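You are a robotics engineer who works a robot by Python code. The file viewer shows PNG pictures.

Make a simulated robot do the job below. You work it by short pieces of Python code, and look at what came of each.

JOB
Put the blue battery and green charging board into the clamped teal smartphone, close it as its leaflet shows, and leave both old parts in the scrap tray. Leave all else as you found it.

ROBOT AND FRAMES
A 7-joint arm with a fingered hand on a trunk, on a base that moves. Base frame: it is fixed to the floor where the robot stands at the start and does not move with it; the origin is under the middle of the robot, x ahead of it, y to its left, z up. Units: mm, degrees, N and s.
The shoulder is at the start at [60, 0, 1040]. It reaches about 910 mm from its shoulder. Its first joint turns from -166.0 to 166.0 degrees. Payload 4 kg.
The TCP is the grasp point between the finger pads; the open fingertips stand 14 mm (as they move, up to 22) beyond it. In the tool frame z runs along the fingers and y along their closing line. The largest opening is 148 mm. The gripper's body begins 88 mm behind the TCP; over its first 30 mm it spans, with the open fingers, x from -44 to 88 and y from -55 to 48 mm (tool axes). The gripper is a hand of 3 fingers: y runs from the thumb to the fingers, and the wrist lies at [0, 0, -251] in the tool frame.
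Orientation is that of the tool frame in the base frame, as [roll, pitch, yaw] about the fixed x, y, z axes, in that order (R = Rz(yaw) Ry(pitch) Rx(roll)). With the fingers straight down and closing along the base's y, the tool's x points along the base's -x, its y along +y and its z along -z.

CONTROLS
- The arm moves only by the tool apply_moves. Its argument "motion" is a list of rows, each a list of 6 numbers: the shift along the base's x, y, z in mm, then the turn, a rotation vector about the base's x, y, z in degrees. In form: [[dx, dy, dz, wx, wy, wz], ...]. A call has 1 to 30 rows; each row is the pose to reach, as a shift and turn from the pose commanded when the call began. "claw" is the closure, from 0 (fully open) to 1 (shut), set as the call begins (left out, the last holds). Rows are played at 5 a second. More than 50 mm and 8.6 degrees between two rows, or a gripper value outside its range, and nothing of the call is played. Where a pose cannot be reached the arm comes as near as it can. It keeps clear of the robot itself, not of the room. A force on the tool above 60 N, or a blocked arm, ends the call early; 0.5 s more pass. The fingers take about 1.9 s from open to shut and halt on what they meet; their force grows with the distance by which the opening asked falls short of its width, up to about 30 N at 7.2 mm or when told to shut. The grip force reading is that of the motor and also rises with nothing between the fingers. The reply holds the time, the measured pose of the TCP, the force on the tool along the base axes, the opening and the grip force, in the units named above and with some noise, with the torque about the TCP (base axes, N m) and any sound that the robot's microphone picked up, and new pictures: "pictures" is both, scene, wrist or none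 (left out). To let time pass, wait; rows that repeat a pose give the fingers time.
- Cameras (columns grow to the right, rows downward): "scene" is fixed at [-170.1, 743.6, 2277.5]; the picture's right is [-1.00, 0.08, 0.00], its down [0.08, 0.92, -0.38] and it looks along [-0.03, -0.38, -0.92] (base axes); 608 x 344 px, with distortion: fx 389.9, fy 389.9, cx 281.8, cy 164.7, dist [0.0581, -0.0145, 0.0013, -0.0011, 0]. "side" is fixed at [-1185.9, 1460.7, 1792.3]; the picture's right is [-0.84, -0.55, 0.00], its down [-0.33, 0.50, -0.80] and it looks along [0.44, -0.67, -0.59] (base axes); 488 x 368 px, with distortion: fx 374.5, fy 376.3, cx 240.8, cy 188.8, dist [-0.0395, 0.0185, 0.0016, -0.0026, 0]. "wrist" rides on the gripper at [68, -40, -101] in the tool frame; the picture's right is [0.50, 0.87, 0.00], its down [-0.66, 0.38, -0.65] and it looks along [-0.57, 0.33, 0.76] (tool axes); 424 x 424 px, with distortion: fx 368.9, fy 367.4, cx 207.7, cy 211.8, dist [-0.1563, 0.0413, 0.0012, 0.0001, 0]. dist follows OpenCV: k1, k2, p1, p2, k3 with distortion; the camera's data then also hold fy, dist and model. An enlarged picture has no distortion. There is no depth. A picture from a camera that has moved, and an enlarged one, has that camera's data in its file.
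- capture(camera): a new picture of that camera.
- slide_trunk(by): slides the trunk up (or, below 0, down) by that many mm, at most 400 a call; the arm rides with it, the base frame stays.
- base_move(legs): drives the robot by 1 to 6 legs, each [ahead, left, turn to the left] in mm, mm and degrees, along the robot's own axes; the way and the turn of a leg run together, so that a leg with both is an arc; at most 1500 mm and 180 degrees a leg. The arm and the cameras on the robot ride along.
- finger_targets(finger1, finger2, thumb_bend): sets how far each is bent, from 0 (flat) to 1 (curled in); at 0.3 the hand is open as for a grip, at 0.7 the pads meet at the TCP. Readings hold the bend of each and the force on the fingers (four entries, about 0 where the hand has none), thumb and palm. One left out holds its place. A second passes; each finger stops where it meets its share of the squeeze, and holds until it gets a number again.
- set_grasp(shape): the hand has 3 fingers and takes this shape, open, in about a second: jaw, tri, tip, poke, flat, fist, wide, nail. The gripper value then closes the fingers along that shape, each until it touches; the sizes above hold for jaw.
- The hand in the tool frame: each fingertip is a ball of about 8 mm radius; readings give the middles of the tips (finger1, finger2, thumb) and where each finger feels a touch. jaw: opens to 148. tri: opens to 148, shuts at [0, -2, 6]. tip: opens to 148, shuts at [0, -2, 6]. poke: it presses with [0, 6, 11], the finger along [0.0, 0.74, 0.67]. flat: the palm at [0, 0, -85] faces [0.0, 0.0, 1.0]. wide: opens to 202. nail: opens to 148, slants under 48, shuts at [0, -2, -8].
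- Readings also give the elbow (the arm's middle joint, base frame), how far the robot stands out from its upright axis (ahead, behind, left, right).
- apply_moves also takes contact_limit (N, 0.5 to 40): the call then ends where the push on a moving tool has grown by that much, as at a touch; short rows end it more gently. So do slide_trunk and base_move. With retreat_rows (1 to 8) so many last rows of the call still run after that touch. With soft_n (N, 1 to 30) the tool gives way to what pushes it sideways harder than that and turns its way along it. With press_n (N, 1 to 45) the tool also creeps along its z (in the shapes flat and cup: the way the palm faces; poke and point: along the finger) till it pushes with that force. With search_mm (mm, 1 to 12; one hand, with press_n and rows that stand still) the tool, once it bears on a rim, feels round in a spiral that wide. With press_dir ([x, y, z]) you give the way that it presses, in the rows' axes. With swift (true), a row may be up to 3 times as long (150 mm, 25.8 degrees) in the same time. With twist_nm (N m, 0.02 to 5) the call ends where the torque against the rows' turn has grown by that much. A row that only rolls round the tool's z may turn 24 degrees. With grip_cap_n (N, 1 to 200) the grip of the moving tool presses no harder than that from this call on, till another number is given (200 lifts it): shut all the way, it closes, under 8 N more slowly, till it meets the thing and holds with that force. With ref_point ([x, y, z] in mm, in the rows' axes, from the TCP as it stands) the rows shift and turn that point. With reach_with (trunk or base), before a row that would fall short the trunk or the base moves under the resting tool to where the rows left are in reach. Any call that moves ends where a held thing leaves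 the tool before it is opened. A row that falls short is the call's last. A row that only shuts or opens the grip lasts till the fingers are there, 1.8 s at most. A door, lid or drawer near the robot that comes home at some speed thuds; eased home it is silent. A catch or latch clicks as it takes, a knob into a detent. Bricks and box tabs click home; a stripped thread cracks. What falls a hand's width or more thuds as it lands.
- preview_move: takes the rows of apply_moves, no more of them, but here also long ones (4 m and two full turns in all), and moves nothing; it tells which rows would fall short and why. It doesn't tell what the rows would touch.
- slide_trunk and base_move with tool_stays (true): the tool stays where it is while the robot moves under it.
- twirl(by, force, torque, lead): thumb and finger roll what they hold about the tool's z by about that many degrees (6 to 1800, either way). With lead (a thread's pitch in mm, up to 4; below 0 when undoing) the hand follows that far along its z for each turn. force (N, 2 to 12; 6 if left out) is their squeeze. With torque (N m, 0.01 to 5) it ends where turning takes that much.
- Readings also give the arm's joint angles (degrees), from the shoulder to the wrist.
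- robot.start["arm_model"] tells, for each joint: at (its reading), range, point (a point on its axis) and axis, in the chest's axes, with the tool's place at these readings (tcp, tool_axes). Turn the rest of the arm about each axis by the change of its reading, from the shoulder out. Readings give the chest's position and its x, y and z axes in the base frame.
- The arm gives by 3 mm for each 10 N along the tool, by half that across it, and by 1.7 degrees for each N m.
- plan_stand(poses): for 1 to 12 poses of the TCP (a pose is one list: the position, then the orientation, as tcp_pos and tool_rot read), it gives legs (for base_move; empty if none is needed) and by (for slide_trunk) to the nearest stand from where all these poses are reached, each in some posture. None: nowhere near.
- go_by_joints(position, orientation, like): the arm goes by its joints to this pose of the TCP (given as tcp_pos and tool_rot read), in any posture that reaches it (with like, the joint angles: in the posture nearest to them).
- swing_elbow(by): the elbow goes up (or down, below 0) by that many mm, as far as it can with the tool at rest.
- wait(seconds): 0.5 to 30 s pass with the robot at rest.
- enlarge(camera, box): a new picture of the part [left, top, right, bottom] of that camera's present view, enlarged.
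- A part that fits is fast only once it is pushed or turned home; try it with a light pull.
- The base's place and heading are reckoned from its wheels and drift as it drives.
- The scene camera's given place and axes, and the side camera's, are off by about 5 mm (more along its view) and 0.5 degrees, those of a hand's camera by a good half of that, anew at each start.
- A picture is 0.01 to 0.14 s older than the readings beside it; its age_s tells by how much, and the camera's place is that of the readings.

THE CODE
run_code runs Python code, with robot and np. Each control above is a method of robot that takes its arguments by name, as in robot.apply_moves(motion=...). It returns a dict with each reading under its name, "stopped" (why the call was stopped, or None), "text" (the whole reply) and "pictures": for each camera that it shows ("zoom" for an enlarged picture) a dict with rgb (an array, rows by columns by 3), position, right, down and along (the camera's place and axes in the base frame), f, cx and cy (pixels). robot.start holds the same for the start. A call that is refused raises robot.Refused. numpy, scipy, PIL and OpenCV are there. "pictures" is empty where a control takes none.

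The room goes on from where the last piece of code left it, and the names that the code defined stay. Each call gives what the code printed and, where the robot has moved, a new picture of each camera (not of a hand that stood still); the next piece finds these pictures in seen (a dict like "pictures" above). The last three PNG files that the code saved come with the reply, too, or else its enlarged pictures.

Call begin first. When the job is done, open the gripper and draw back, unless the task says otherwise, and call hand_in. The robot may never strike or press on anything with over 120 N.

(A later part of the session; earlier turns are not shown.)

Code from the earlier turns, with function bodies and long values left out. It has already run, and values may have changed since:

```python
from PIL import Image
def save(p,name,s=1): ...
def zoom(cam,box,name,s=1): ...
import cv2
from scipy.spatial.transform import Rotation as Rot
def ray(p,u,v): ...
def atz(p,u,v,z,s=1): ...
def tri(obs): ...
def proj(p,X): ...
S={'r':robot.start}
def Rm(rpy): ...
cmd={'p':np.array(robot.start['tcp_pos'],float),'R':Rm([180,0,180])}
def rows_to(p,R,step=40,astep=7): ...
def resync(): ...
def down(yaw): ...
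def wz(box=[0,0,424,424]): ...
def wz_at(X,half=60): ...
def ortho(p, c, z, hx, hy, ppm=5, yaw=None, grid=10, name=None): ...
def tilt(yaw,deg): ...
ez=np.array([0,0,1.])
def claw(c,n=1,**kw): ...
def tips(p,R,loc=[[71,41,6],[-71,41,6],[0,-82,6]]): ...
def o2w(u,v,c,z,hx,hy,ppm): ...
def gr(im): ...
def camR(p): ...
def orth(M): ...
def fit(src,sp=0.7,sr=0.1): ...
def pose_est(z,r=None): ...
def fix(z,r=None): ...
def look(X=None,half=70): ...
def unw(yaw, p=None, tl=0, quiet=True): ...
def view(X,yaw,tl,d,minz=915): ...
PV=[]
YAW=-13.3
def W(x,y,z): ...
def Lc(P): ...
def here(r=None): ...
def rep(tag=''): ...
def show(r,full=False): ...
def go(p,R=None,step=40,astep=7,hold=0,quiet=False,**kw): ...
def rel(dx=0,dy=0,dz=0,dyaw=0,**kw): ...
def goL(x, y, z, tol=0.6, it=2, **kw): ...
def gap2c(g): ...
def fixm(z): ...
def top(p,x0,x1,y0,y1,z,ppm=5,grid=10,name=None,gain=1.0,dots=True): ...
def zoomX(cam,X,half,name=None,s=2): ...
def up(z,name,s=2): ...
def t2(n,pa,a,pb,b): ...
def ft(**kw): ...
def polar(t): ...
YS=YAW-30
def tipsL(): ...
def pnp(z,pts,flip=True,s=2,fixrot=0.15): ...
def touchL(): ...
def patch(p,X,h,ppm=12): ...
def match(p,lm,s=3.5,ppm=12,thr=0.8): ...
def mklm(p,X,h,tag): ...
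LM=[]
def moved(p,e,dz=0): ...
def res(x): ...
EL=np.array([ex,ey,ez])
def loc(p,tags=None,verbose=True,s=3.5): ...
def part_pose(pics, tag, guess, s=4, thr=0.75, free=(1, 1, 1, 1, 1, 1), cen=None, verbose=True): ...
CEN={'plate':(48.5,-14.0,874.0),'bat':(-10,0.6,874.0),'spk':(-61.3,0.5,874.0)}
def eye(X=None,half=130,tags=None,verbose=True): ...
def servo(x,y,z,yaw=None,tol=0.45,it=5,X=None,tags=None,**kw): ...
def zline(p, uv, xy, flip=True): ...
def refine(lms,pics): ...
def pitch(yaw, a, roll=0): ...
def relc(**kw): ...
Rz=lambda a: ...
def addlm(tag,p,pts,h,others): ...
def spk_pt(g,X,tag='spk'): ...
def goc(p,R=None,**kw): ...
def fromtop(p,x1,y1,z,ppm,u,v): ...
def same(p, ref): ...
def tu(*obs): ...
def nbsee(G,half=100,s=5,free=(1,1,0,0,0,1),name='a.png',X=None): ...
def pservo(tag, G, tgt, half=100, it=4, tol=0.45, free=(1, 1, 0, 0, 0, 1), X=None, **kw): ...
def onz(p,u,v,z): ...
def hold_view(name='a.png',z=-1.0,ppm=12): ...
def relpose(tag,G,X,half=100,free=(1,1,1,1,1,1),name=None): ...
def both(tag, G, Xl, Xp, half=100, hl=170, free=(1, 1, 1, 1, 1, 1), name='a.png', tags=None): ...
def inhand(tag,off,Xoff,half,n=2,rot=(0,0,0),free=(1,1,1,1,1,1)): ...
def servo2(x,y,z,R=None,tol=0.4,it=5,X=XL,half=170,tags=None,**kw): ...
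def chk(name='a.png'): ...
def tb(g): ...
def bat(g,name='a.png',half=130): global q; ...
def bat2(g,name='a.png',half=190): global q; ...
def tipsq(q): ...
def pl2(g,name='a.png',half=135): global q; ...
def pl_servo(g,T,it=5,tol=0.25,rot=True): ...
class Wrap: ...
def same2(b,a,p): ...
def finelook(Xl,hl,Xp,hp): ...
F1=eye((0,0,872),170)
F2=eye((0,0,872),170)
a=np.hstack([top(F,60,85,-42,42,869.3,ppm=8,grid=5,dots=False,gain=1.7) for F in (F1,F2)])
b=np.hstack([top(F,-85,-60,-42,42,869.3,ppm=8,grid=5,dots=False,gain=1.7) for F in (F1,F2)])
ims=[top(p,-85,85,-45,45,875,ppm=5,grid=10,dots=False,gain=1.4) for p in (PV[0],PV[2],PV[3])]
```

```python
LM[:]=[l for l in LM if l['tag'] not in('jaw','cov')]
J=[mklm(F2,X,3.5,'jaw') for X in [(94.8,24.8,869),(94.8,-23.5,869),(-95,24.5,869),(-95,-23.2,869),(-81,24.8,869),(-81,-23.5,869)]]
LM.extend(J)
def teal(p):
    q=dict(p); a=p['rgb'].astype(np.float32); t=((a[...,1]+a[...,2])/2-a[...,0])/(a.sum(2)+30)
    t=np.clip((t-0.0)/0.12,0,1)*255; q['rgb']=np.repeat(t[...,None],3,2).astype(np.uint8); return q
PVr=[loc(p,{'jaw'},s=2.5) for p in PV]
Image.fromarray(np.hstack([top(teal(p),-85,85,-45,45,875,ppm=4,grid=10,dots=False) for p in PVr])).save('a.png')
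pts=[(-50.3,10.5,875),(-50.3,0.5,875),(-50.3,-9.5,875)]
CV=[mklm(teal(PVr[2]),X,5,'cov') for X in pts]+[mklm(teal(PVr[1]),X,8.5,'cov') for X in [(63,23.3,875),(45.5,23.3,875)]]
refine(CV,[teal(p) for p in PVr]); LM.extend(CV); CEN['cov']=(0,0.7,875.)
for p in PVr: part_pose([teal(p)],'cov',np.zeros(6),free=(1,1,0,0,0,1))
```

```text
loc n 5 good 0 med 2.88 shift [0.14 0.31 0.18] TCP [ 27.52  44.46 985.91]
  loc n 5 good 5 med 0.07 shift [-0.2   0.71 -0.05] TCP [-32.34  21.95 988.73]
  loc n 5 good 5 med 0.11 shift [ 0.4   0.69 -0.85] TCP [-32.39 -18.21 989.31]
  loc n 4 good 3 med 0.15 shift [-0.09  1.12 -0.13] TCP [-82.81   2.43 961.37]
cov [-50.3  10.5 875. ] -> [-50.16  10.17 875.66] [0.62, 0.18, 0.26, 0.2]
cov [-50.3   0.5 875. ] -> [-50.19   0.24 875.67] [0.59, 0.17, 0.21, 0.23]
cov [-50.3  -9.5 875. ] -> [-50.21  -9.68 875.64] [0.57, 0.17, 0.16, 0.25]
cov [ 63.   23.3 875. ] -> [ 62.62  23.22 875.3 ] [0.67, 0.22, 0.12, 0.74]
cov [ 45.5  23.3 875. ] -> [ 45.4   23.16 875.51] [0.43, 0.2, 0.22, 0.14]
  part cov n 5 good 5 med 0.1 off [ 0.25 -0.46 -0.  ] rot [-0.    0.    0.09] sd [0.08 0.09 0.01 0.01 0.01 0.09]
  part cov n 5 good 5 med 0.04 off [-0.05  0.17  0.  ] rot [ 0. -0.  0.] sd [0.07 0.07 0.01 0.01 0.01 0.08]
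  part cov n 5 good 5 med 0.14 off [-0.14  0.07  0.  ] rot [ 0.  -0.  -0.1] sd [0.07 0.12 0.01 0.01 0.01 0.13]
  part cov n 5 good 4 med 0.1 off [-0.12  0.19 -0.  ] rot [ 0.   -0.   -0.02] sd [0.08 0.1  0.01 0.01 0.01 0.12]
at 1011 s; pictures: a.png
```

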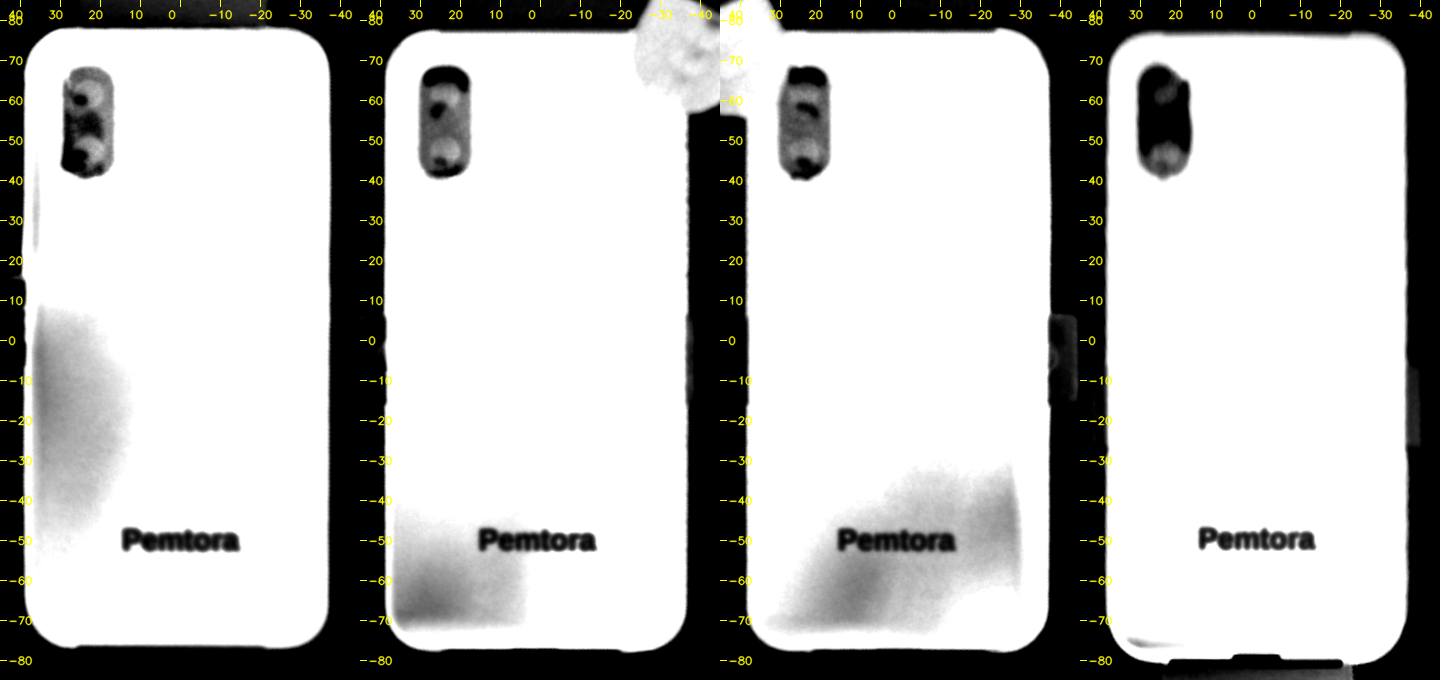

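```python
if not isinstance(robot,Wrap): robot=Wrap(robot)
def teal(p):
    q=dict(p); a=p['rgb'].astype(np.float32); t=((a[...,1]+a[...,2])/2-a[...,0])/(a.sum(2)+30)
    t=np.clip((t-0.02)/0.15,0,1)*255; q['rgb']=np.repeat(t[...,None],3,2).astype(np.uint8); return q
LM[:]=[l for l in LM if l['tag']!='cov']
CV=[mklm(teal(PVr[3]),X,5,'cov') for X in pts]+[mklm(teal(PVr[1]),X,8.5,'cov') for X in [(63,23.3,875),(45.5,23.3,875)]]
refine(CV,[teal(p) for p in PVr[1:]]); LM.extend(CV)
r=unw(YAW,W(0,15.5,925))
r=robot.set_grasp(shape='tri'); S['r']=r
r=claw(gap2c(98),n=4); print(polar(S['r']['fingertips']))
r=go(W(0,15.5,905),step=5,hold=3,quiet=True)
H1=eye((0,0,874),212); up(H1,'a.png')
r=go(W(0,15.5,893),step=3,hold=3,quiet=True,contact_limit=2)
H2=eye((0,0,874),212); up(H2,'b.png')
```

```text
cov [-50.3  10.5 875. ] -> [-50.75  10.45 875.74] [0.06, 0.06, 0.01]
cov [-50.3   0.5 875. ] -> [-50.67   0.46 875.61] [0.05, 0.06, 0.05]
cov [-50.3  -9.5 875. ] -> [-50.66  -9.52 875.61] [0.05, 0.03, 0.06]
cov [ 63.   23.3 875. ] -> [ 63.07  23.56 874.64] [0.3, 0.12, 0.39]
cov [ 45.5  23.3 875. ] -> [ 45.14  23.27 875.71] [0.08, 0.11, 0.05]
[(56.3, 6.3), (57.2, 5.8), (57.3, 6.4)]
  loc n 38 good 38 med 0.14 shift [ 0.24  0.17 -0.25] TCP [  1.13  16.23 905.  ]
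  loc n 37 good 37 med 0.1 shift [-0.96  0.66  1.01] TCP [  0.72  16.05 892.23]
at 1019 s; pictures: scene, wrist, side, a.png, b.png
```

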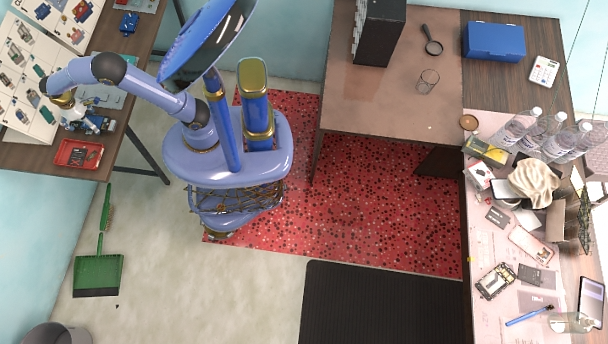

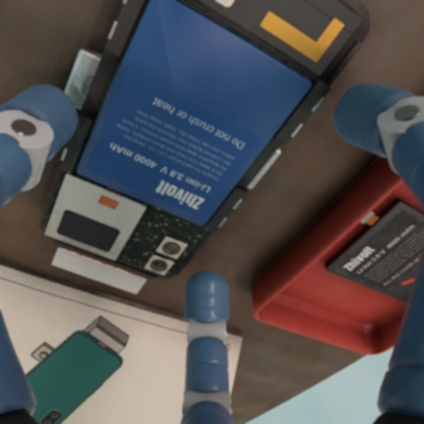

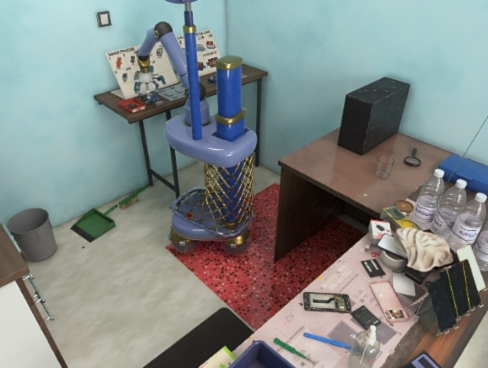

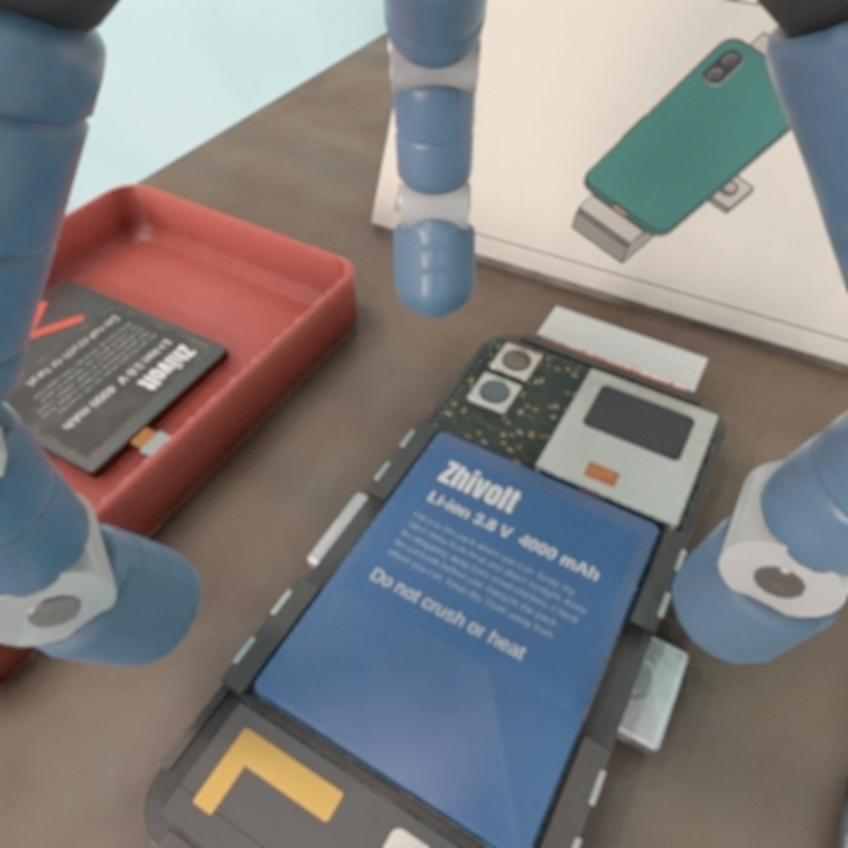

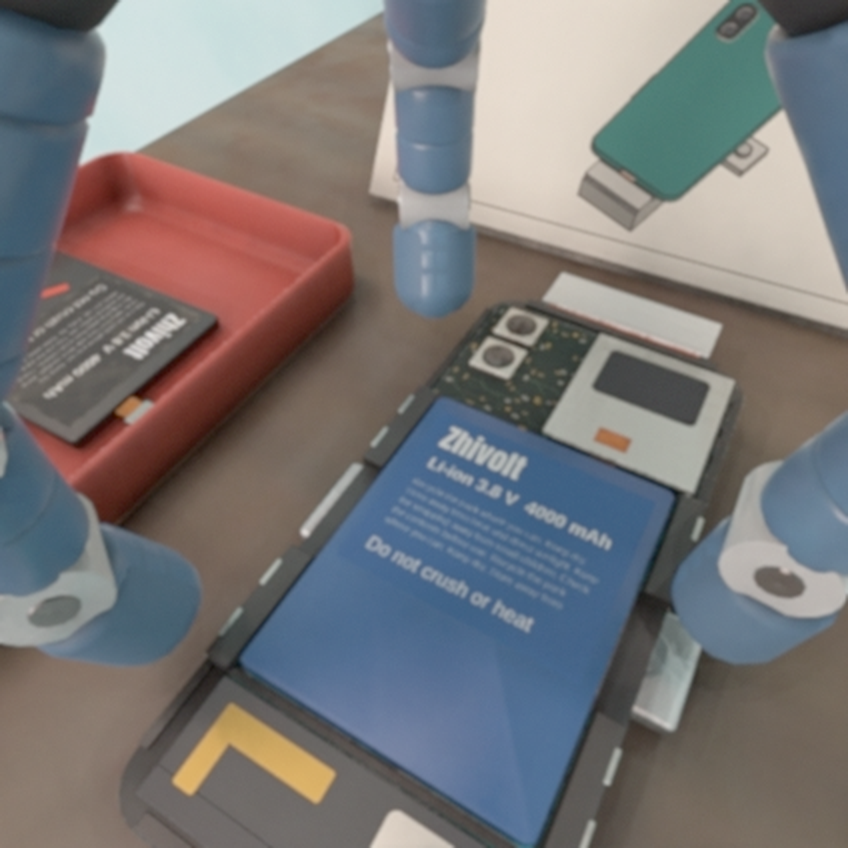

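```python
if not isinstance(robot,Wrap): robot=Wrap(robot)
LM[:]=[l for l in LM if l['tag']!='env']
EV=[]
for (a,b,h) in [((168,368),(152,338),6),((227,354),(216,323),6),((105,390),(85,360),6),((655,752),(670,733),3.5),((622,252),(632,220),9),((729,188),(744,150),9),((350,266),(346,232),7),((556,307),(561,273),4),((708,358),(722,326),4),((590,185),(596,150),9)]:
    X,e=tu((H1,*a),(H2,*b)); EV.append(mklm(H2,X,h,'env'))
refine(EV,[H1,H2]); LM.extend(EV)
for H in (H1,H2): loc(moved(H,np.array([.7,-.6,.5,0,0,0])),{'env'})
r=rel(dz=25,step=5,quiet=True)
r=claw(gap2c(125),n=1)
r=go(W(-10,-295,915),step=25,hold=3,quiet=True)
q=look(W(-10,-309,865),212); up(q,'a.png')
GC=part_pose([teal(q)],'cov',[-10,-309.7,-10,0,0,0],s=5,thr=0.6,free=(1,1,1,0,0,1))
top(q,-100,80,-360,-260,865,ppm=4.5,grid=10,dots=False,gain=1.3,name='b.png');
```

```text
env [ 17.26 121.38 859.28] -> [ 18.61 123.6  857.23] [0.02, 0.02]
env [ 31.69 109.85 859.04] -> [ 34.29 113.19 855.66] [0.05, 0.05]
env [ -0.13 128.91 861.27] -> [  1.47 132.44 858.23] [0.0, 0.0]
env [ -8.65 -46.36 843.45] -> [-11.62 -45.19 850.74] [0.01, 0.01]
env [136.68  16.63 866.27] -> [137.19  16.69 865.97] [0.03, 0.03]
env [151.46  -8.78 890.92] -> [151.91  -8.72 890.72] [0.03, 0.03]
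env [ 75.69  91.13 871.81] -> [ 75.29  90.85 872.12] [0.02, 0.02]
env [ 92.88  24.48 869.63] -> [ 93.75  24.71 868.98] [0.01, 0.01]
env [102.9  -23.63 861.99] -> [ 93.76 -23.58 868.89] [0.01, 0.01]
env [148.18  36.31 880.79] -> [148.81  36.47 880.47] [0.01, 0.01]
  loc n 10 good 10 med 0.04 shift [-0.79  0.4  -0.45] TCP [  0.3   16.64 904.54]
  loc n 10 good 10 med 0.05 shift [-0.79  0.4  -0.47] TCP [ -0.09  16.45 891.75]
  part cov n 4 good 4 med 0.24 off [ -10.26 -311.12   -8.38] rot [ 0.   -0.    0.31] sd [0.15 0.16 0.31 0.01 0.01 0.17]
at 1024 s; pictures: scene, wrist, side, a.png, b.png
```

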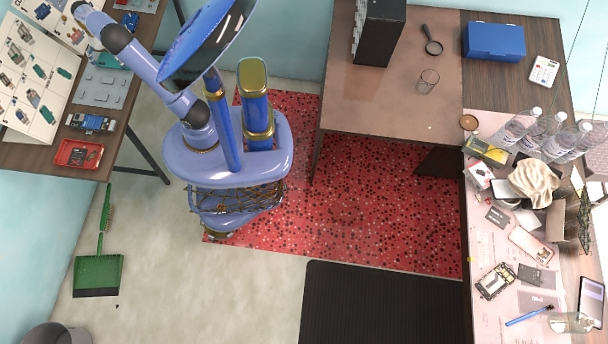

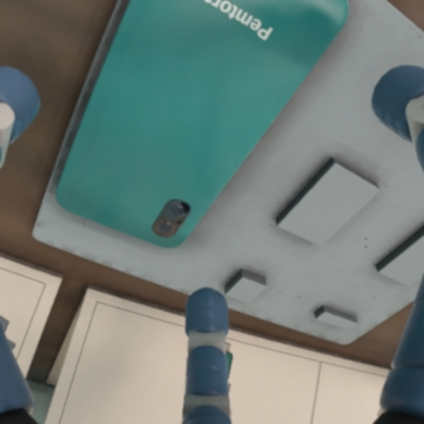

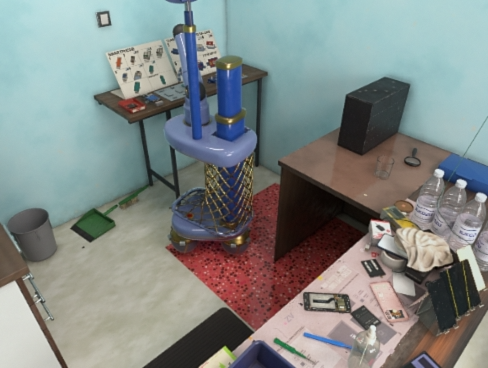

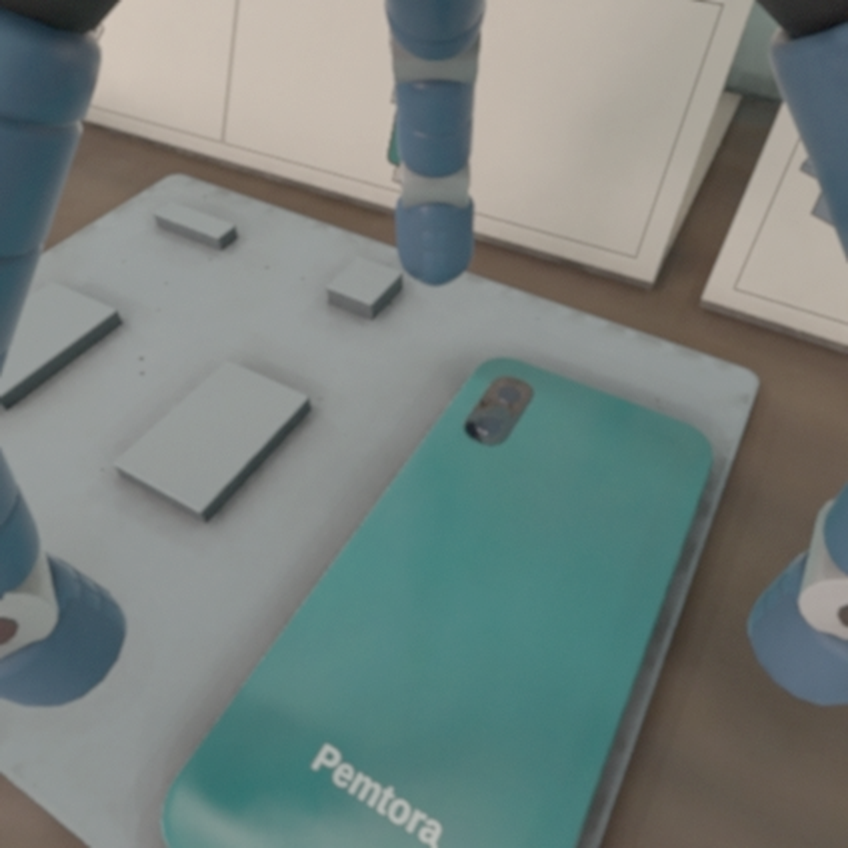

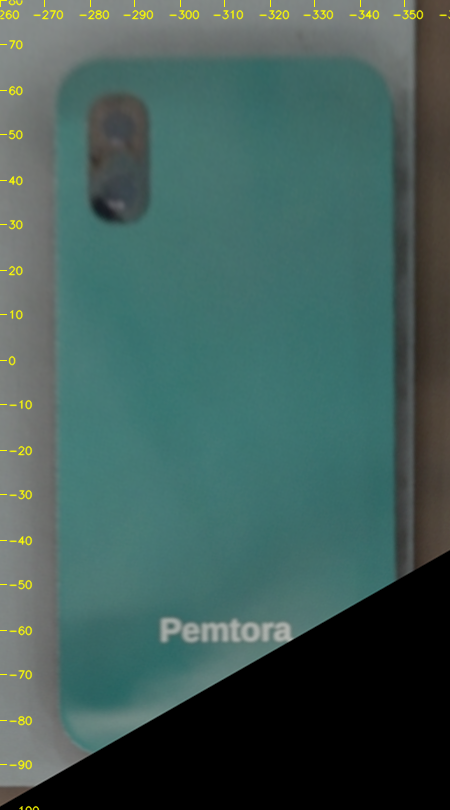

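```python
if not isinstance(robot,Wrap): robot=Wrap(robot)
def cov(g,name='a.png',free=(1,1,1,0,0,1),tags=None):
    global q
    q=look(W(*(np.array(CEN['cov'])+g[:3])),212)
    if tags: q=loc(q,tags)
    up(q,name)
    g2=part_pose([teal(q)],'cov',g,s=4,thr=0.6,free=free)
    if g2 is None: return g
    print('   cover centre - TCP',np.array(CEN['cov'])+g2[:3]-Lc(q['tp']))
    Rg=Rot.from_rotvec(g2[3:],degrees=True)
    print('   tips',Rg.inv().apply(tipsq(q)-np.array(CEN['cov'])-g2[:3]).round(1).tolist())
    return g2
r=go(W(-13,-295.5,888),step=5,hold=3,quiet=True)
g=cov(GC)
e=np.array(CEN['cov'])+g[:3]+[-3,14.7,0]-Lc(q['tp'])
r=rel(dx=e[0],dy=e[1],dz=-10,step=2,hold=2,quiet=True,contact_limit=2)
g=cov(g)
r=rel(dz=-12,step=0.6,contact_limit=1.8,hold=2); print(touchL())
g=cov(g)
```

```text
part cov n 5 good 4 med 0.42 off [ -10.47 -310.24   -9.47] rot [ 0.   -0.    0.33] sd [0.09 0.1  0.29 0.01 0.01 0.1 ]
   cover centre - TCP [  2.31 -14.05 -21.03]
   tips [[-62.9, 49.8, 15.3], [59.1, 47.8, 14.8], [-3.2, -56.9, 14.7]]
  part cov n 5 good 3 med 0.34 off [  -9.39 -310.76   -9.29] rot [ 0.   -0.    0.37] sd [0.09 0.1  0.26 0.01 0.01 0.09]
   cover centre - TCP [  2.64 -15.03 -10.52]
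   tips [[-63.2, 50.8, 4.9], [58.7, 48.8, 4.3], [-3.5, -55.9, 4.2]]
 L [ -13.3  -295.18  868.53] cmdL [ -13.69 -294.85  870.3 ] rot err [-0.14  0.06 -0.26] F [-0.6, -0.9, -0.4] T [0.01, 0.02, -0.01] gap 125.4 grip 0.1 ff [0.5, 0.0, 0.0, 0.1, 0.0, 0.1] tips [[60.7, 36.1, 6.1], [-60.9, 34.5, 6.1], [0.2, -70.9, 6.6]] STOP stopped in row 17: the force on the tool changed by as much as was asked; the commanded pose now lies on the row's line, as far along as the tool got
    touch [[65.9, 39.6, 14.3], None, None]
    stopped in row 17 the force on the tool changed by as much as was asked; the commanded pose now lies on the row's line, as far along as the tool got
[[-79.0, -255.3, 854.2], None, None]
  part cov n 5 good 4 med 0.52 off [ -10.65 -310.54   -8.82] rot [ 0.   -0.    0.39] sd [0.08 0.09 0.23 0.01 0.01 0.09]
   cover centre - TCP [  2.65 -14.66  -2.36]
   tips [[-62.8, 51.4, -3.8], [58.7, 48.5, -3.9], [-3.5, -56.2, -4.1]]
at 1032 s; pictures: scene, wrist, side, a.png
```

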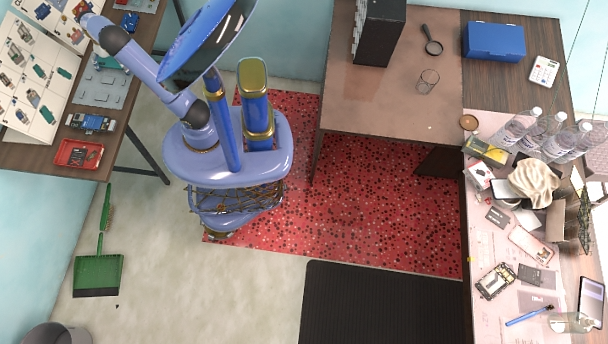

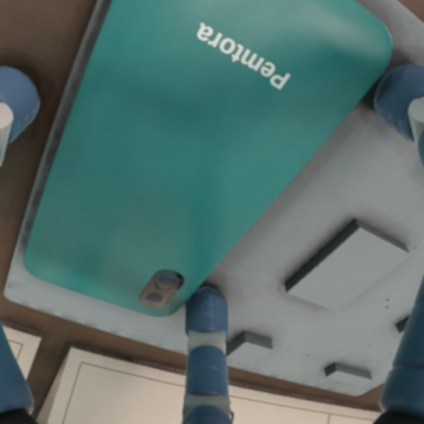

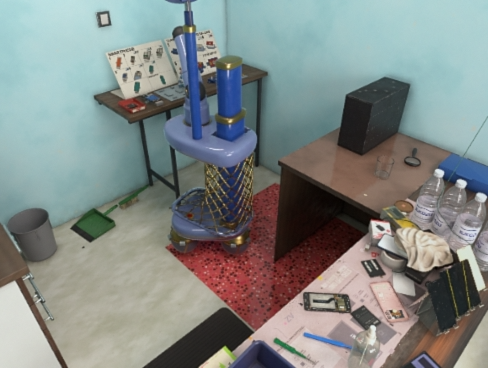

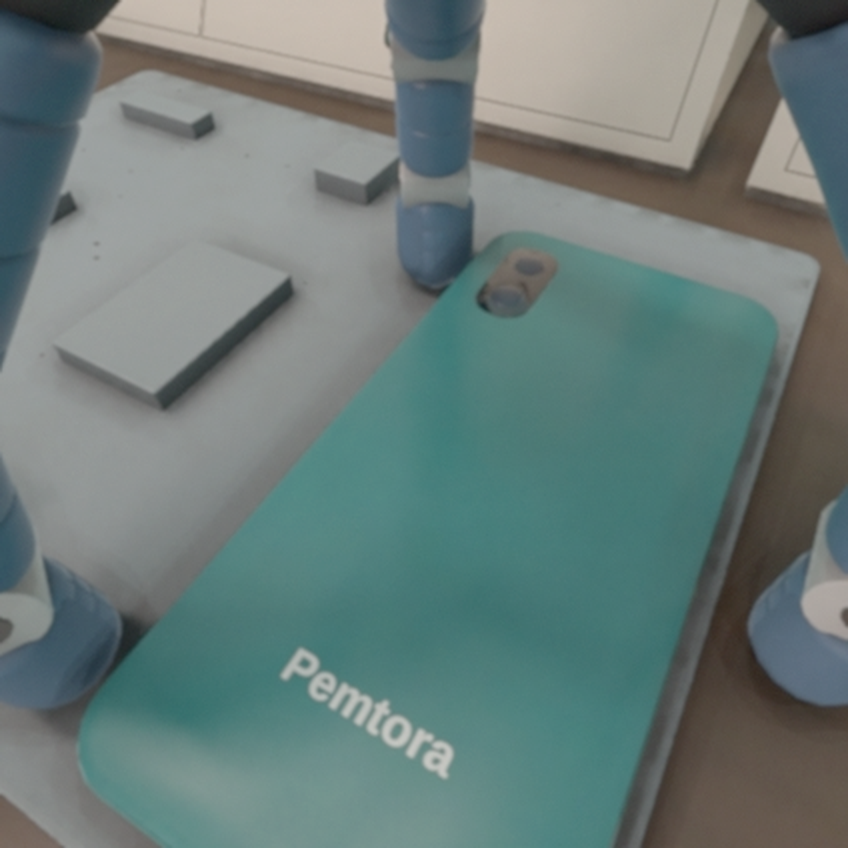

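```python
if not isinstance(robot,Wrap): robot=Wrap(robot)
r=rel(dz=0.9,hold=2,quiet=True)
r=claw(gap2c(108),n=4,grip_cap_n=3)
r=claw(1,n=3,grip_cap_n=3); r=robot.wait(seconds=1.5); S['r']=r; rep()
g=cov(g)
if min(r['finger forces'][i] for i in (0,1,4))>0.8:
    r=relc(dz=5,step=0.7,hold=3)
    g=cov(g+[0,0,5,0,0,0],'b.png',free=(1,1,1,1,1,1))
```

```text
L [ -12.65 -294.46  869.48] cmdL [ -13.69 -294.85  871.2 ] rot err [-0.24 -0.03 -0.34] F [-0.41, -0.1, 0.02] T [0.01, 0.01, -0.02] gap 96.0 grip 3.4 ff [2.4, 1.6, 0.1, 0.0, 4.0, 0.0] tips [[47.4, 28.3, 5.3], [-47.6, 27.8, 5.7], [0.0, -59.8, 6.2]] 
    touch [[46.3, 20.8, 5.9], [-48.0, 22.2, 5.9], [-0.4, -54.2, 5.6]]
  part cov n 5 good 4 med 0.37 off [ -10.4  -310.82   -9.01] rot [ 0.  -0.   0.3] sd [0.08 0.11 0.24 0.01 0.01 0.11]
   cover centre - TCP [  2.26 -15.66  -3.5 ]
   tips [[-49.2, 44.5, -2.0], [45.7, 42.9, -2.2], [-2.8, -44.2, -2.5]]
 L [ -11.94 -294.67  874.4 ] cmdL [ -13.69 -294.85  876.2 ] rot err [-0.26 -0.   -0.32] F [-0.13, 0.05, -0.13] T [0.03, -0.02, -0.02] gap 96.4 grip 3.3 ff [2.1, 1.6, 0.0, 0.0, 3.9, 0.0] tips [[46.7, 27.0, 6.3], [-47.6, 27.8, 5.7], [0.0, -59.8, 6.2]] 
    touch [[46.3, 20.9, 5.9], [-47.6, 21.5, 5.7], [0.0, -54.1, 6.4]]
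  part cov n 5 good 4 med 0.19 off [  -9.28 -311.61   -4.63] rot [ 0.59 -0.35  0.09] sd [0.19 0.16 0.74 1.54 0.37 0.1 ]
   cover centre - TCP [  2.66 -16.24  -4.03]
   tips [[-49.1, 43.5, -2.6], [45.2, 43.7, -2.5], [-3.1, -43.6, -1.4]]
at 1040 s; pictures: scene, wrist, side, a.png, b.png
```

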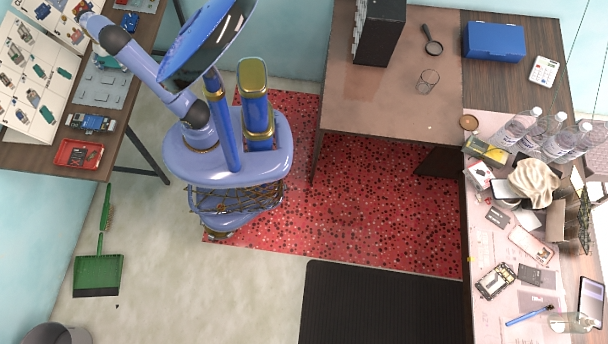

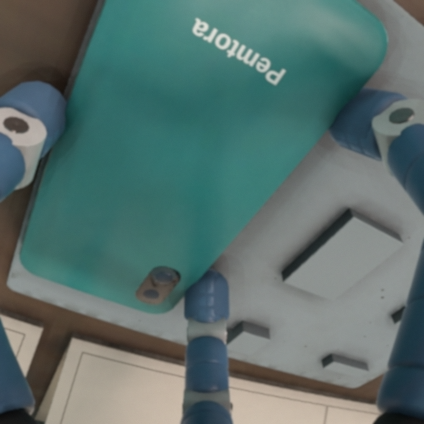

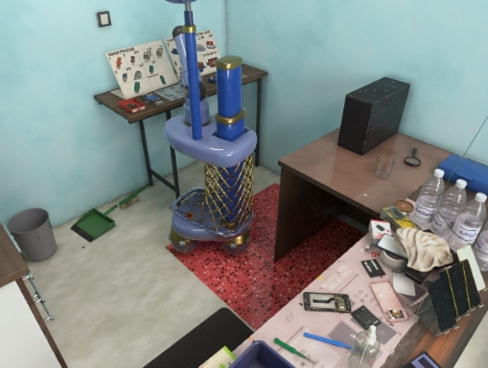

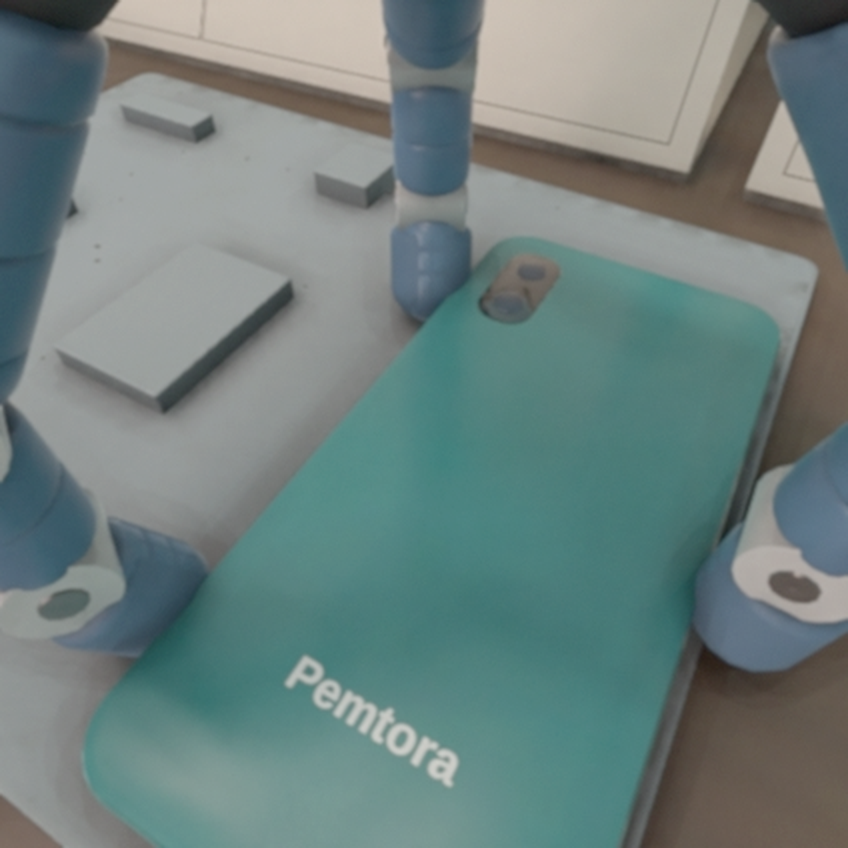

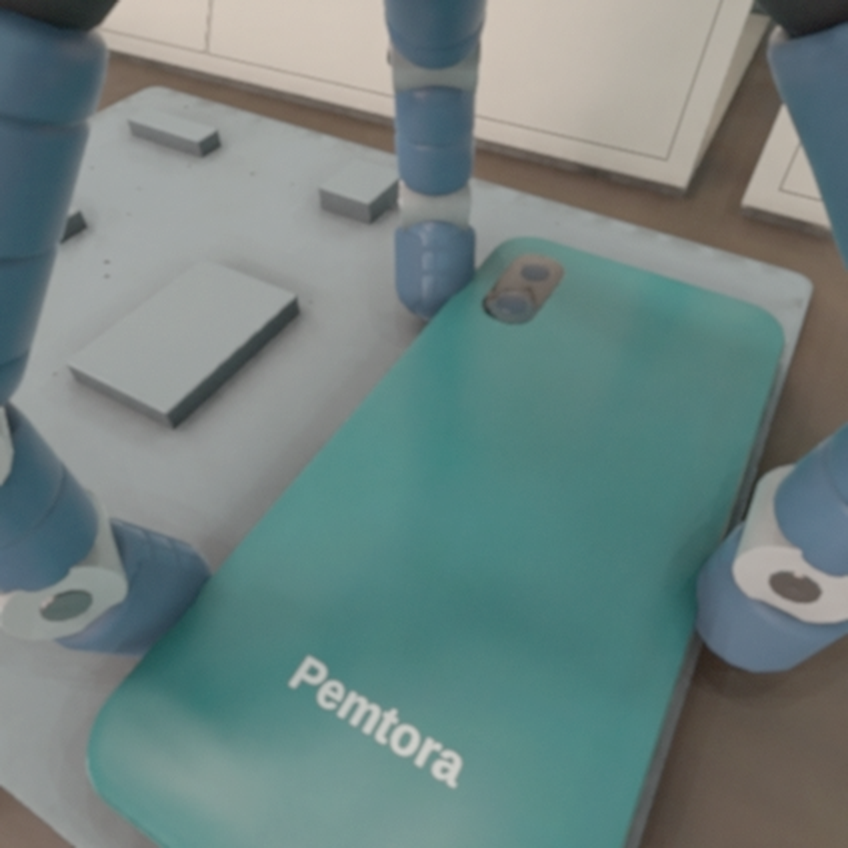

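```python
if not isinstance(robot,Wrap): robot=Wrap(robot)
r=relc(dz=32,step=3,hold=0,quiet=True)
r=goc(W(-3.3,16.5,906),step=12,hold=2,quiet=True)
r=goc(W(-3.3,16.5,895),step=2,hold=3)
g=cov(np.array([0,0,15,0,0,0.]),free=(1,1,1,0,1,1),tags={'env'})
```

```text
L [ -2.54  16.76 893.03] cmdL [ -3.3  16.5 895. ] rot err [-0.25 -0.01 -0.28] F [0.0, -0.19, -0.45] T [0.02, -0.03, -0.01] gap 96.3 grip 2.6 ff [2.3, 1.6, 0.1, 0.0, 3.9, 0.0] tips [[46.7, 27.0, 6.3], [-47.6, 27.8, 5.7], [0.0, -59.8, 6.2]] 
    touch [[47.2, 21.3, 5.4], [-47.9, 21.4, 6.2], [0.4, -54.5, 5.8]]
  loc n 8 good 8 med 0.15 shift [-0.31  0.81  0.65] TCP [ -2.79  17.54 893.72]
  part cov n 5 good 4 med 0.11 off [-0.15  0.65 14.66] rot [ 0.   -0.22  0.23] sd [0.15 0.14 0.41 0.01 0.34 0.11]
   cover centre - TCP [  2.64 -16.2   -4.05]
   tips [[-49.0, 43.6, -2.2], [45.3, 43.5, -1.9], [-3.1, -43.6, -1.9]]
at 1050 s; pictures: scene, wrist, side, a.png
```

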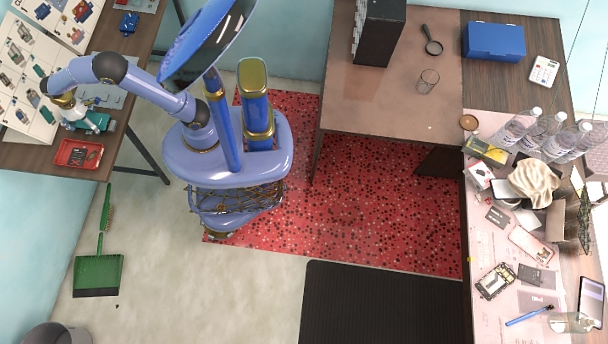

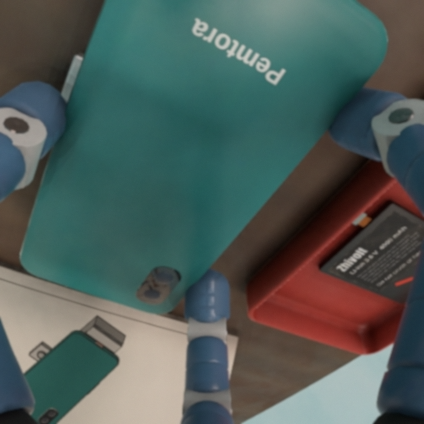

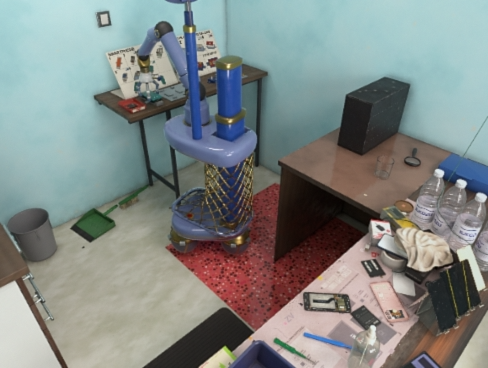

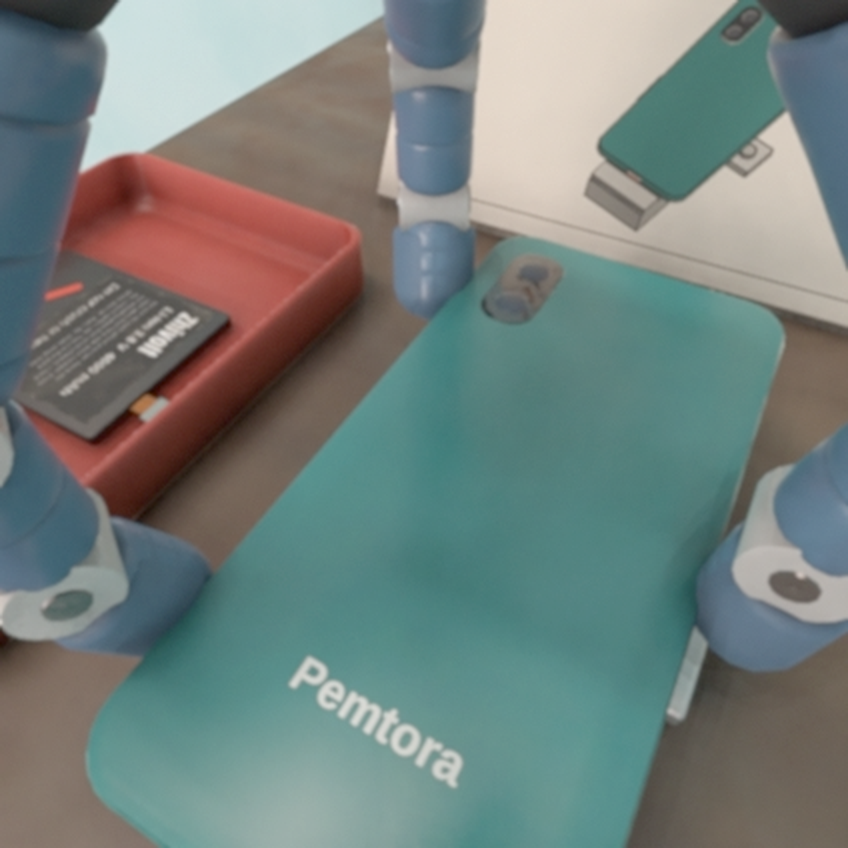

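```python
if not isinstance(robot,Wrap): robot=Wrap(robot)
def cv_servo(g,T,it=5,tol=0.3):
    for i in range(it):
        e=np.array(T)-g[:3]
        if np.abs(e[:2]).max()<tol and abs(e[2])<0.9 and abs(g[5])<0.2: break
        k=1 if i==0 else .55
        dR=Rot.from_rotvec(np.array([0,0,-g[5]*k*(abs(g[5])>.12)]),degrees=True)
        r=goc(cmd['p']+EL.T@(e*np.array([k,k,k*.85])),dR*cmd['R'],step=0.8,astep=.5,hold=3,contact_limit=2.2,quiet=True)
        g=cov(np.r_[T,0,0,0],free=(1,1,1,0,1,1),tags={'env'})
        if r['stopped']: break
    return g
g=cv_servo(g,[0,0,6.5]); rep()
```

```text
loc n 8 good 8 med 0.08 shift [ 0.46  0.38 -0.77] TCP [ -2.4   16.78 886.72]
  part cov n 5 good 4 med 0.13 off [ 0.26 -0.1   7.65] rot [ 0.   -0.29  0.24] sd [0.15 0.14 0.41 0.01 0.34 0.11]
   cover centre - TCP [  2.66 -16.18  -4.07]
   tips [[-49.0, 43.6, -2.2], [45.3, 43.5, -1.8], [-3.2, -43.6, -1.9]]
  loc n 8 good 8 med 0.1 shift [ 0.48  0.38 -0.75] TCP [ -2.38  16.77 886.74]
  part cov n 5 good 4 med 0.13 off [ 0.28 -0.04  8.02] rot [ 0.   -0.74  0.31] sd [0.16 0.14 0.45 0.01 0.31 0.1 ]
   cover centre - TCP [  2.66 -16.11  -3.71]
   tips [[-49.0, 43.6, -2.1], [45.3, 43.4, -2.6], [-3.2, -43.7, -2.2]]
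  loc n 8 good 8 med 0.11 shift [ 0.49  0.38 -0.79] TCP [ -2.37  16.78 886.75]
  part cov n 5 good 4 med 0.14 off [ 0.3  -0.01  8.02] rot [ 0.   -0.74  0.33] sd [0.16 0.14 0.46 0.01 0.31 0.1 ]
   cover centre - TCP [  2.67 -16.09  -3.73]
   tips [[-49.0, 43.6, -2.1], [45.3, 43.4, -2.5], [-3.2, -43.7, -2.2]]
  loc n 8 good 8 med 0.09 shift [-0.53  1.49  0.23] TCP [ -3.24  16.58 885.51]
  part cov n 5 good 4 med 0.15 off [-0.71 -0.24  6.8 ] rot [ 0.   -0.67 -0.14] sd [0.17 0.14 0.48 0.01 0.32 0.1 ]
   cover centre - TCP [  2.53 -16.12  -3.72]
   tips [[-49.0, 43.6, -2.1], [45.3, 43.4, -2.5], [-3.2, -43.7, -2.3]]
  loc n 8 good 8 med 0.09 shift [ 0.87  0.43 -0.36] TCP [ -2.32  16.75 885.23]
  part cov n 5 good 4 med 0.13 off [ 0.2  -0.14  6.16] rot [ 0.   -0.25 -0.22] sd [0.16 0.14 0.41 0.01 0.35 0.11]
   cover centre - TCP [  2.53 -16.19  -4.07]
   tips [[-49.0, 43.6, -2.2], [45.3, 43.5, -1.9], [-3.2, -43.6, -1.9]]
 L [ -3.15  16.29 885.61] cmdL [ -3.22  16.07 885.96] rot err [-0.25 -0.04 -0.14] F [-0.29, 0.17, -0.09] T [-0.02, 0.01, -0.01] gap 96.3 grip 3.1 ff [2.2, 1.6, 0.0, 0.0, 3.8, 0.0] tips [[46.7, 27.0, 6.3], [-47.6, 27.8, 5.7], [0.0, -59.8, 6.2]] 
    touch [[46.6, 21.3, 5.6], [-48.5, 21.9, 5.4], [-0.8, -54.3, 6.4]]
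at 1056 s; pictures: scene, wrist, side, a.png
```

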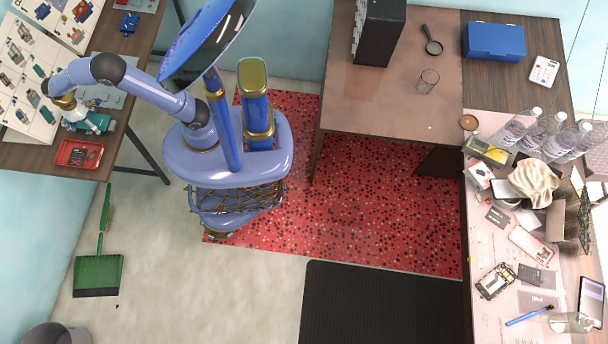

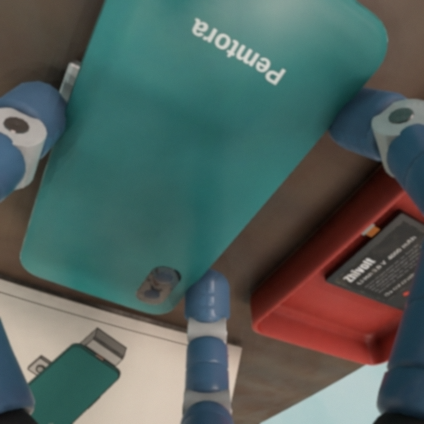

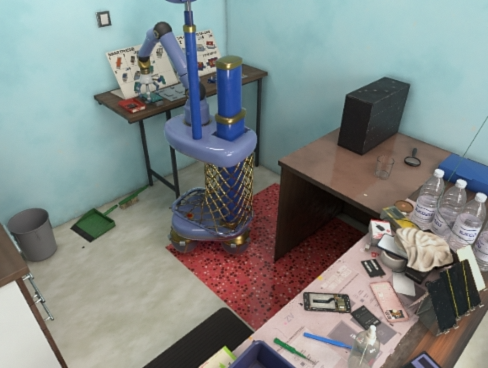

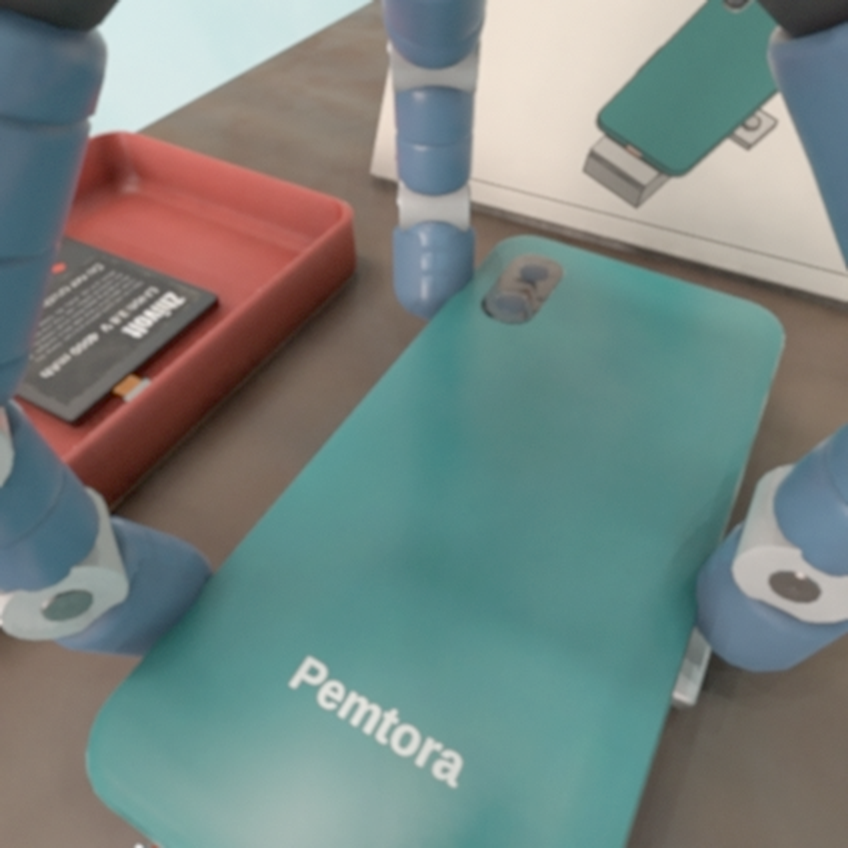

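```python
if not isinstance(robot,Wrap): robot=Wrap(robot)
r=rel(dz=-7.5,step=0.3,contact_limit=1.8,hold=2)
g=cov(np.array([0,0,2,0,0,0.]),free=(1,1,1,0,1,1),tags={'env'})
```

```text
L [ -2.18  15.15 880.09] cmdL [ -3.22  16.07 880.44] rot err [-0.24 -0.04 -0.16] F [0.6, 0.4, -1.1] T [0.03, 0.0, -0.02] gap 95.9 grip 3.0 ff [2.2, 1.7, 0.0, 0.0, 3.6, 0.0] tips [[46.7, 27.0, 6.3], [-47.6, 27.8, 5.7], [0.0, -59.8, 6.2]] STOP stopped in row 16: the force on the tool changed by as much as was asked; the commanded pose now lies on the row's line, as far along as the tool got
    touch [[45.9, 21.3, 5.8], [-47.8, 23.1, 5.4], [0.4, -54.4, 5.5]]
    stopped in row 16 the force on the tool changed by as much as was asked; the commanded pose now lies on the row's line, as far along as the tool got
  loc n 10 good 10 med 0.11 shift [-0.03  1.25  0.25] TCP [ -2.24  16.43 880.33]
  part cov n 5 good 4 med 0.13 off [ 0.39 -0.55  1.4 ] rot [ 0.   -0.26 -0.16] sd [0.16 0.14 0.43 0.01 0.36 0.1 ]
   cover centre - TCP [  2.63 -16.28  -3.93]
   tips [[-49.1, 43.8, -2.3], [45.2, 43.5, -2.0], [-3.3, -43.5, -2.0]]
at 1060 s; pictures: scene, wrist, side, a.png
```

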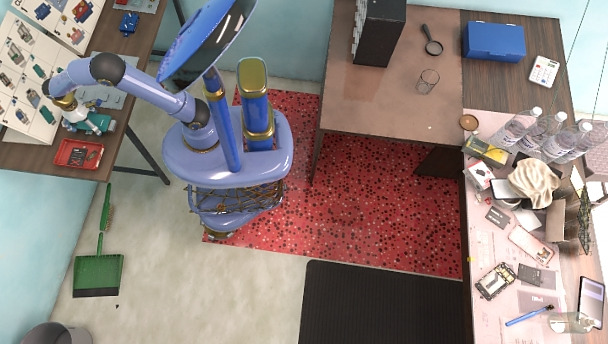

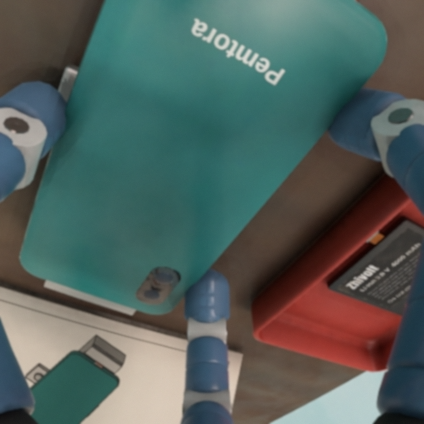

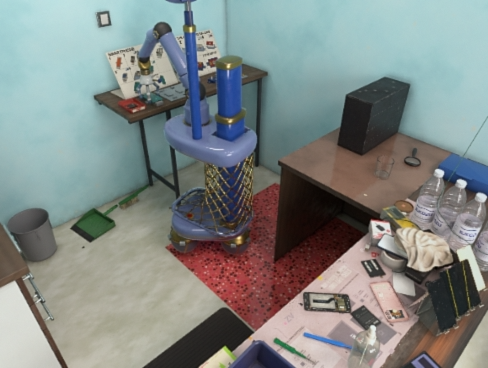

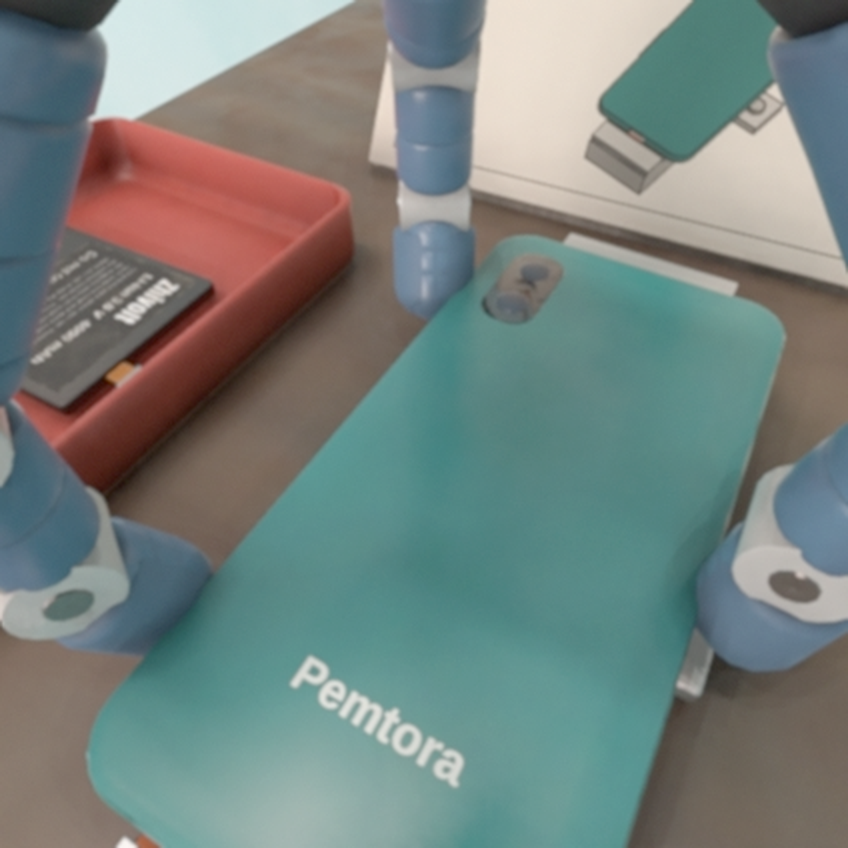

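```python
if not isinstance(robot,Wrap): robot=Wrap(robot)
r=rel(dx=-0.3,dy=0.35,dz=-2.8,step=0.25,contact_limit=2.5,hold=2)
g=cov(np.array([0,0,0.3,0,0,0.]),free=(1,1,1,0,1,1),tags={'env'})
```

```text
L [ -1.88  15.95 878.52] cmdL [ -3.52  16.42 877.64] rot err [-0.24 -0.04 -0.14] F [-0.52, -0.15, 0.74] T [0.03, -0.02, -0.03] gap 95.9 grip 3.1 ff [2.3, 1.7, 0.1, 0.0, 3.7, 0.0] tips [[46.7, 27.0, 6.3], [-47.6, 27.8, 5.7], [0.0, -59.8, 6.2]] 
    touch [[45.7, 20.3, 5.6], [-48.5, 22.2, 6.1], [-0.6, -54.0, 6.1]]
  loc n 9 good 9 med 0.1 shift [-0.28  0.66  0.13] TCP [ -2.23  16.66 878.63]
  part cov n 5 good 3 med 0.14 off [ 0.42 -0.34 -0.13] rot [ 0.   -0.3  -0.15] sd [0.16 0.14 0.43 0.01 0.36 0.1 ]
   cover centre - TCP [  2.65 -16.29  -3.76]
   tips [[-49.1, 43.8, -2.4], [45.2, 43.6, -2.2], [-3.3, -43.5, -2.2]]
at 1063 s; pictures: scene, wrist, side, a.png
```

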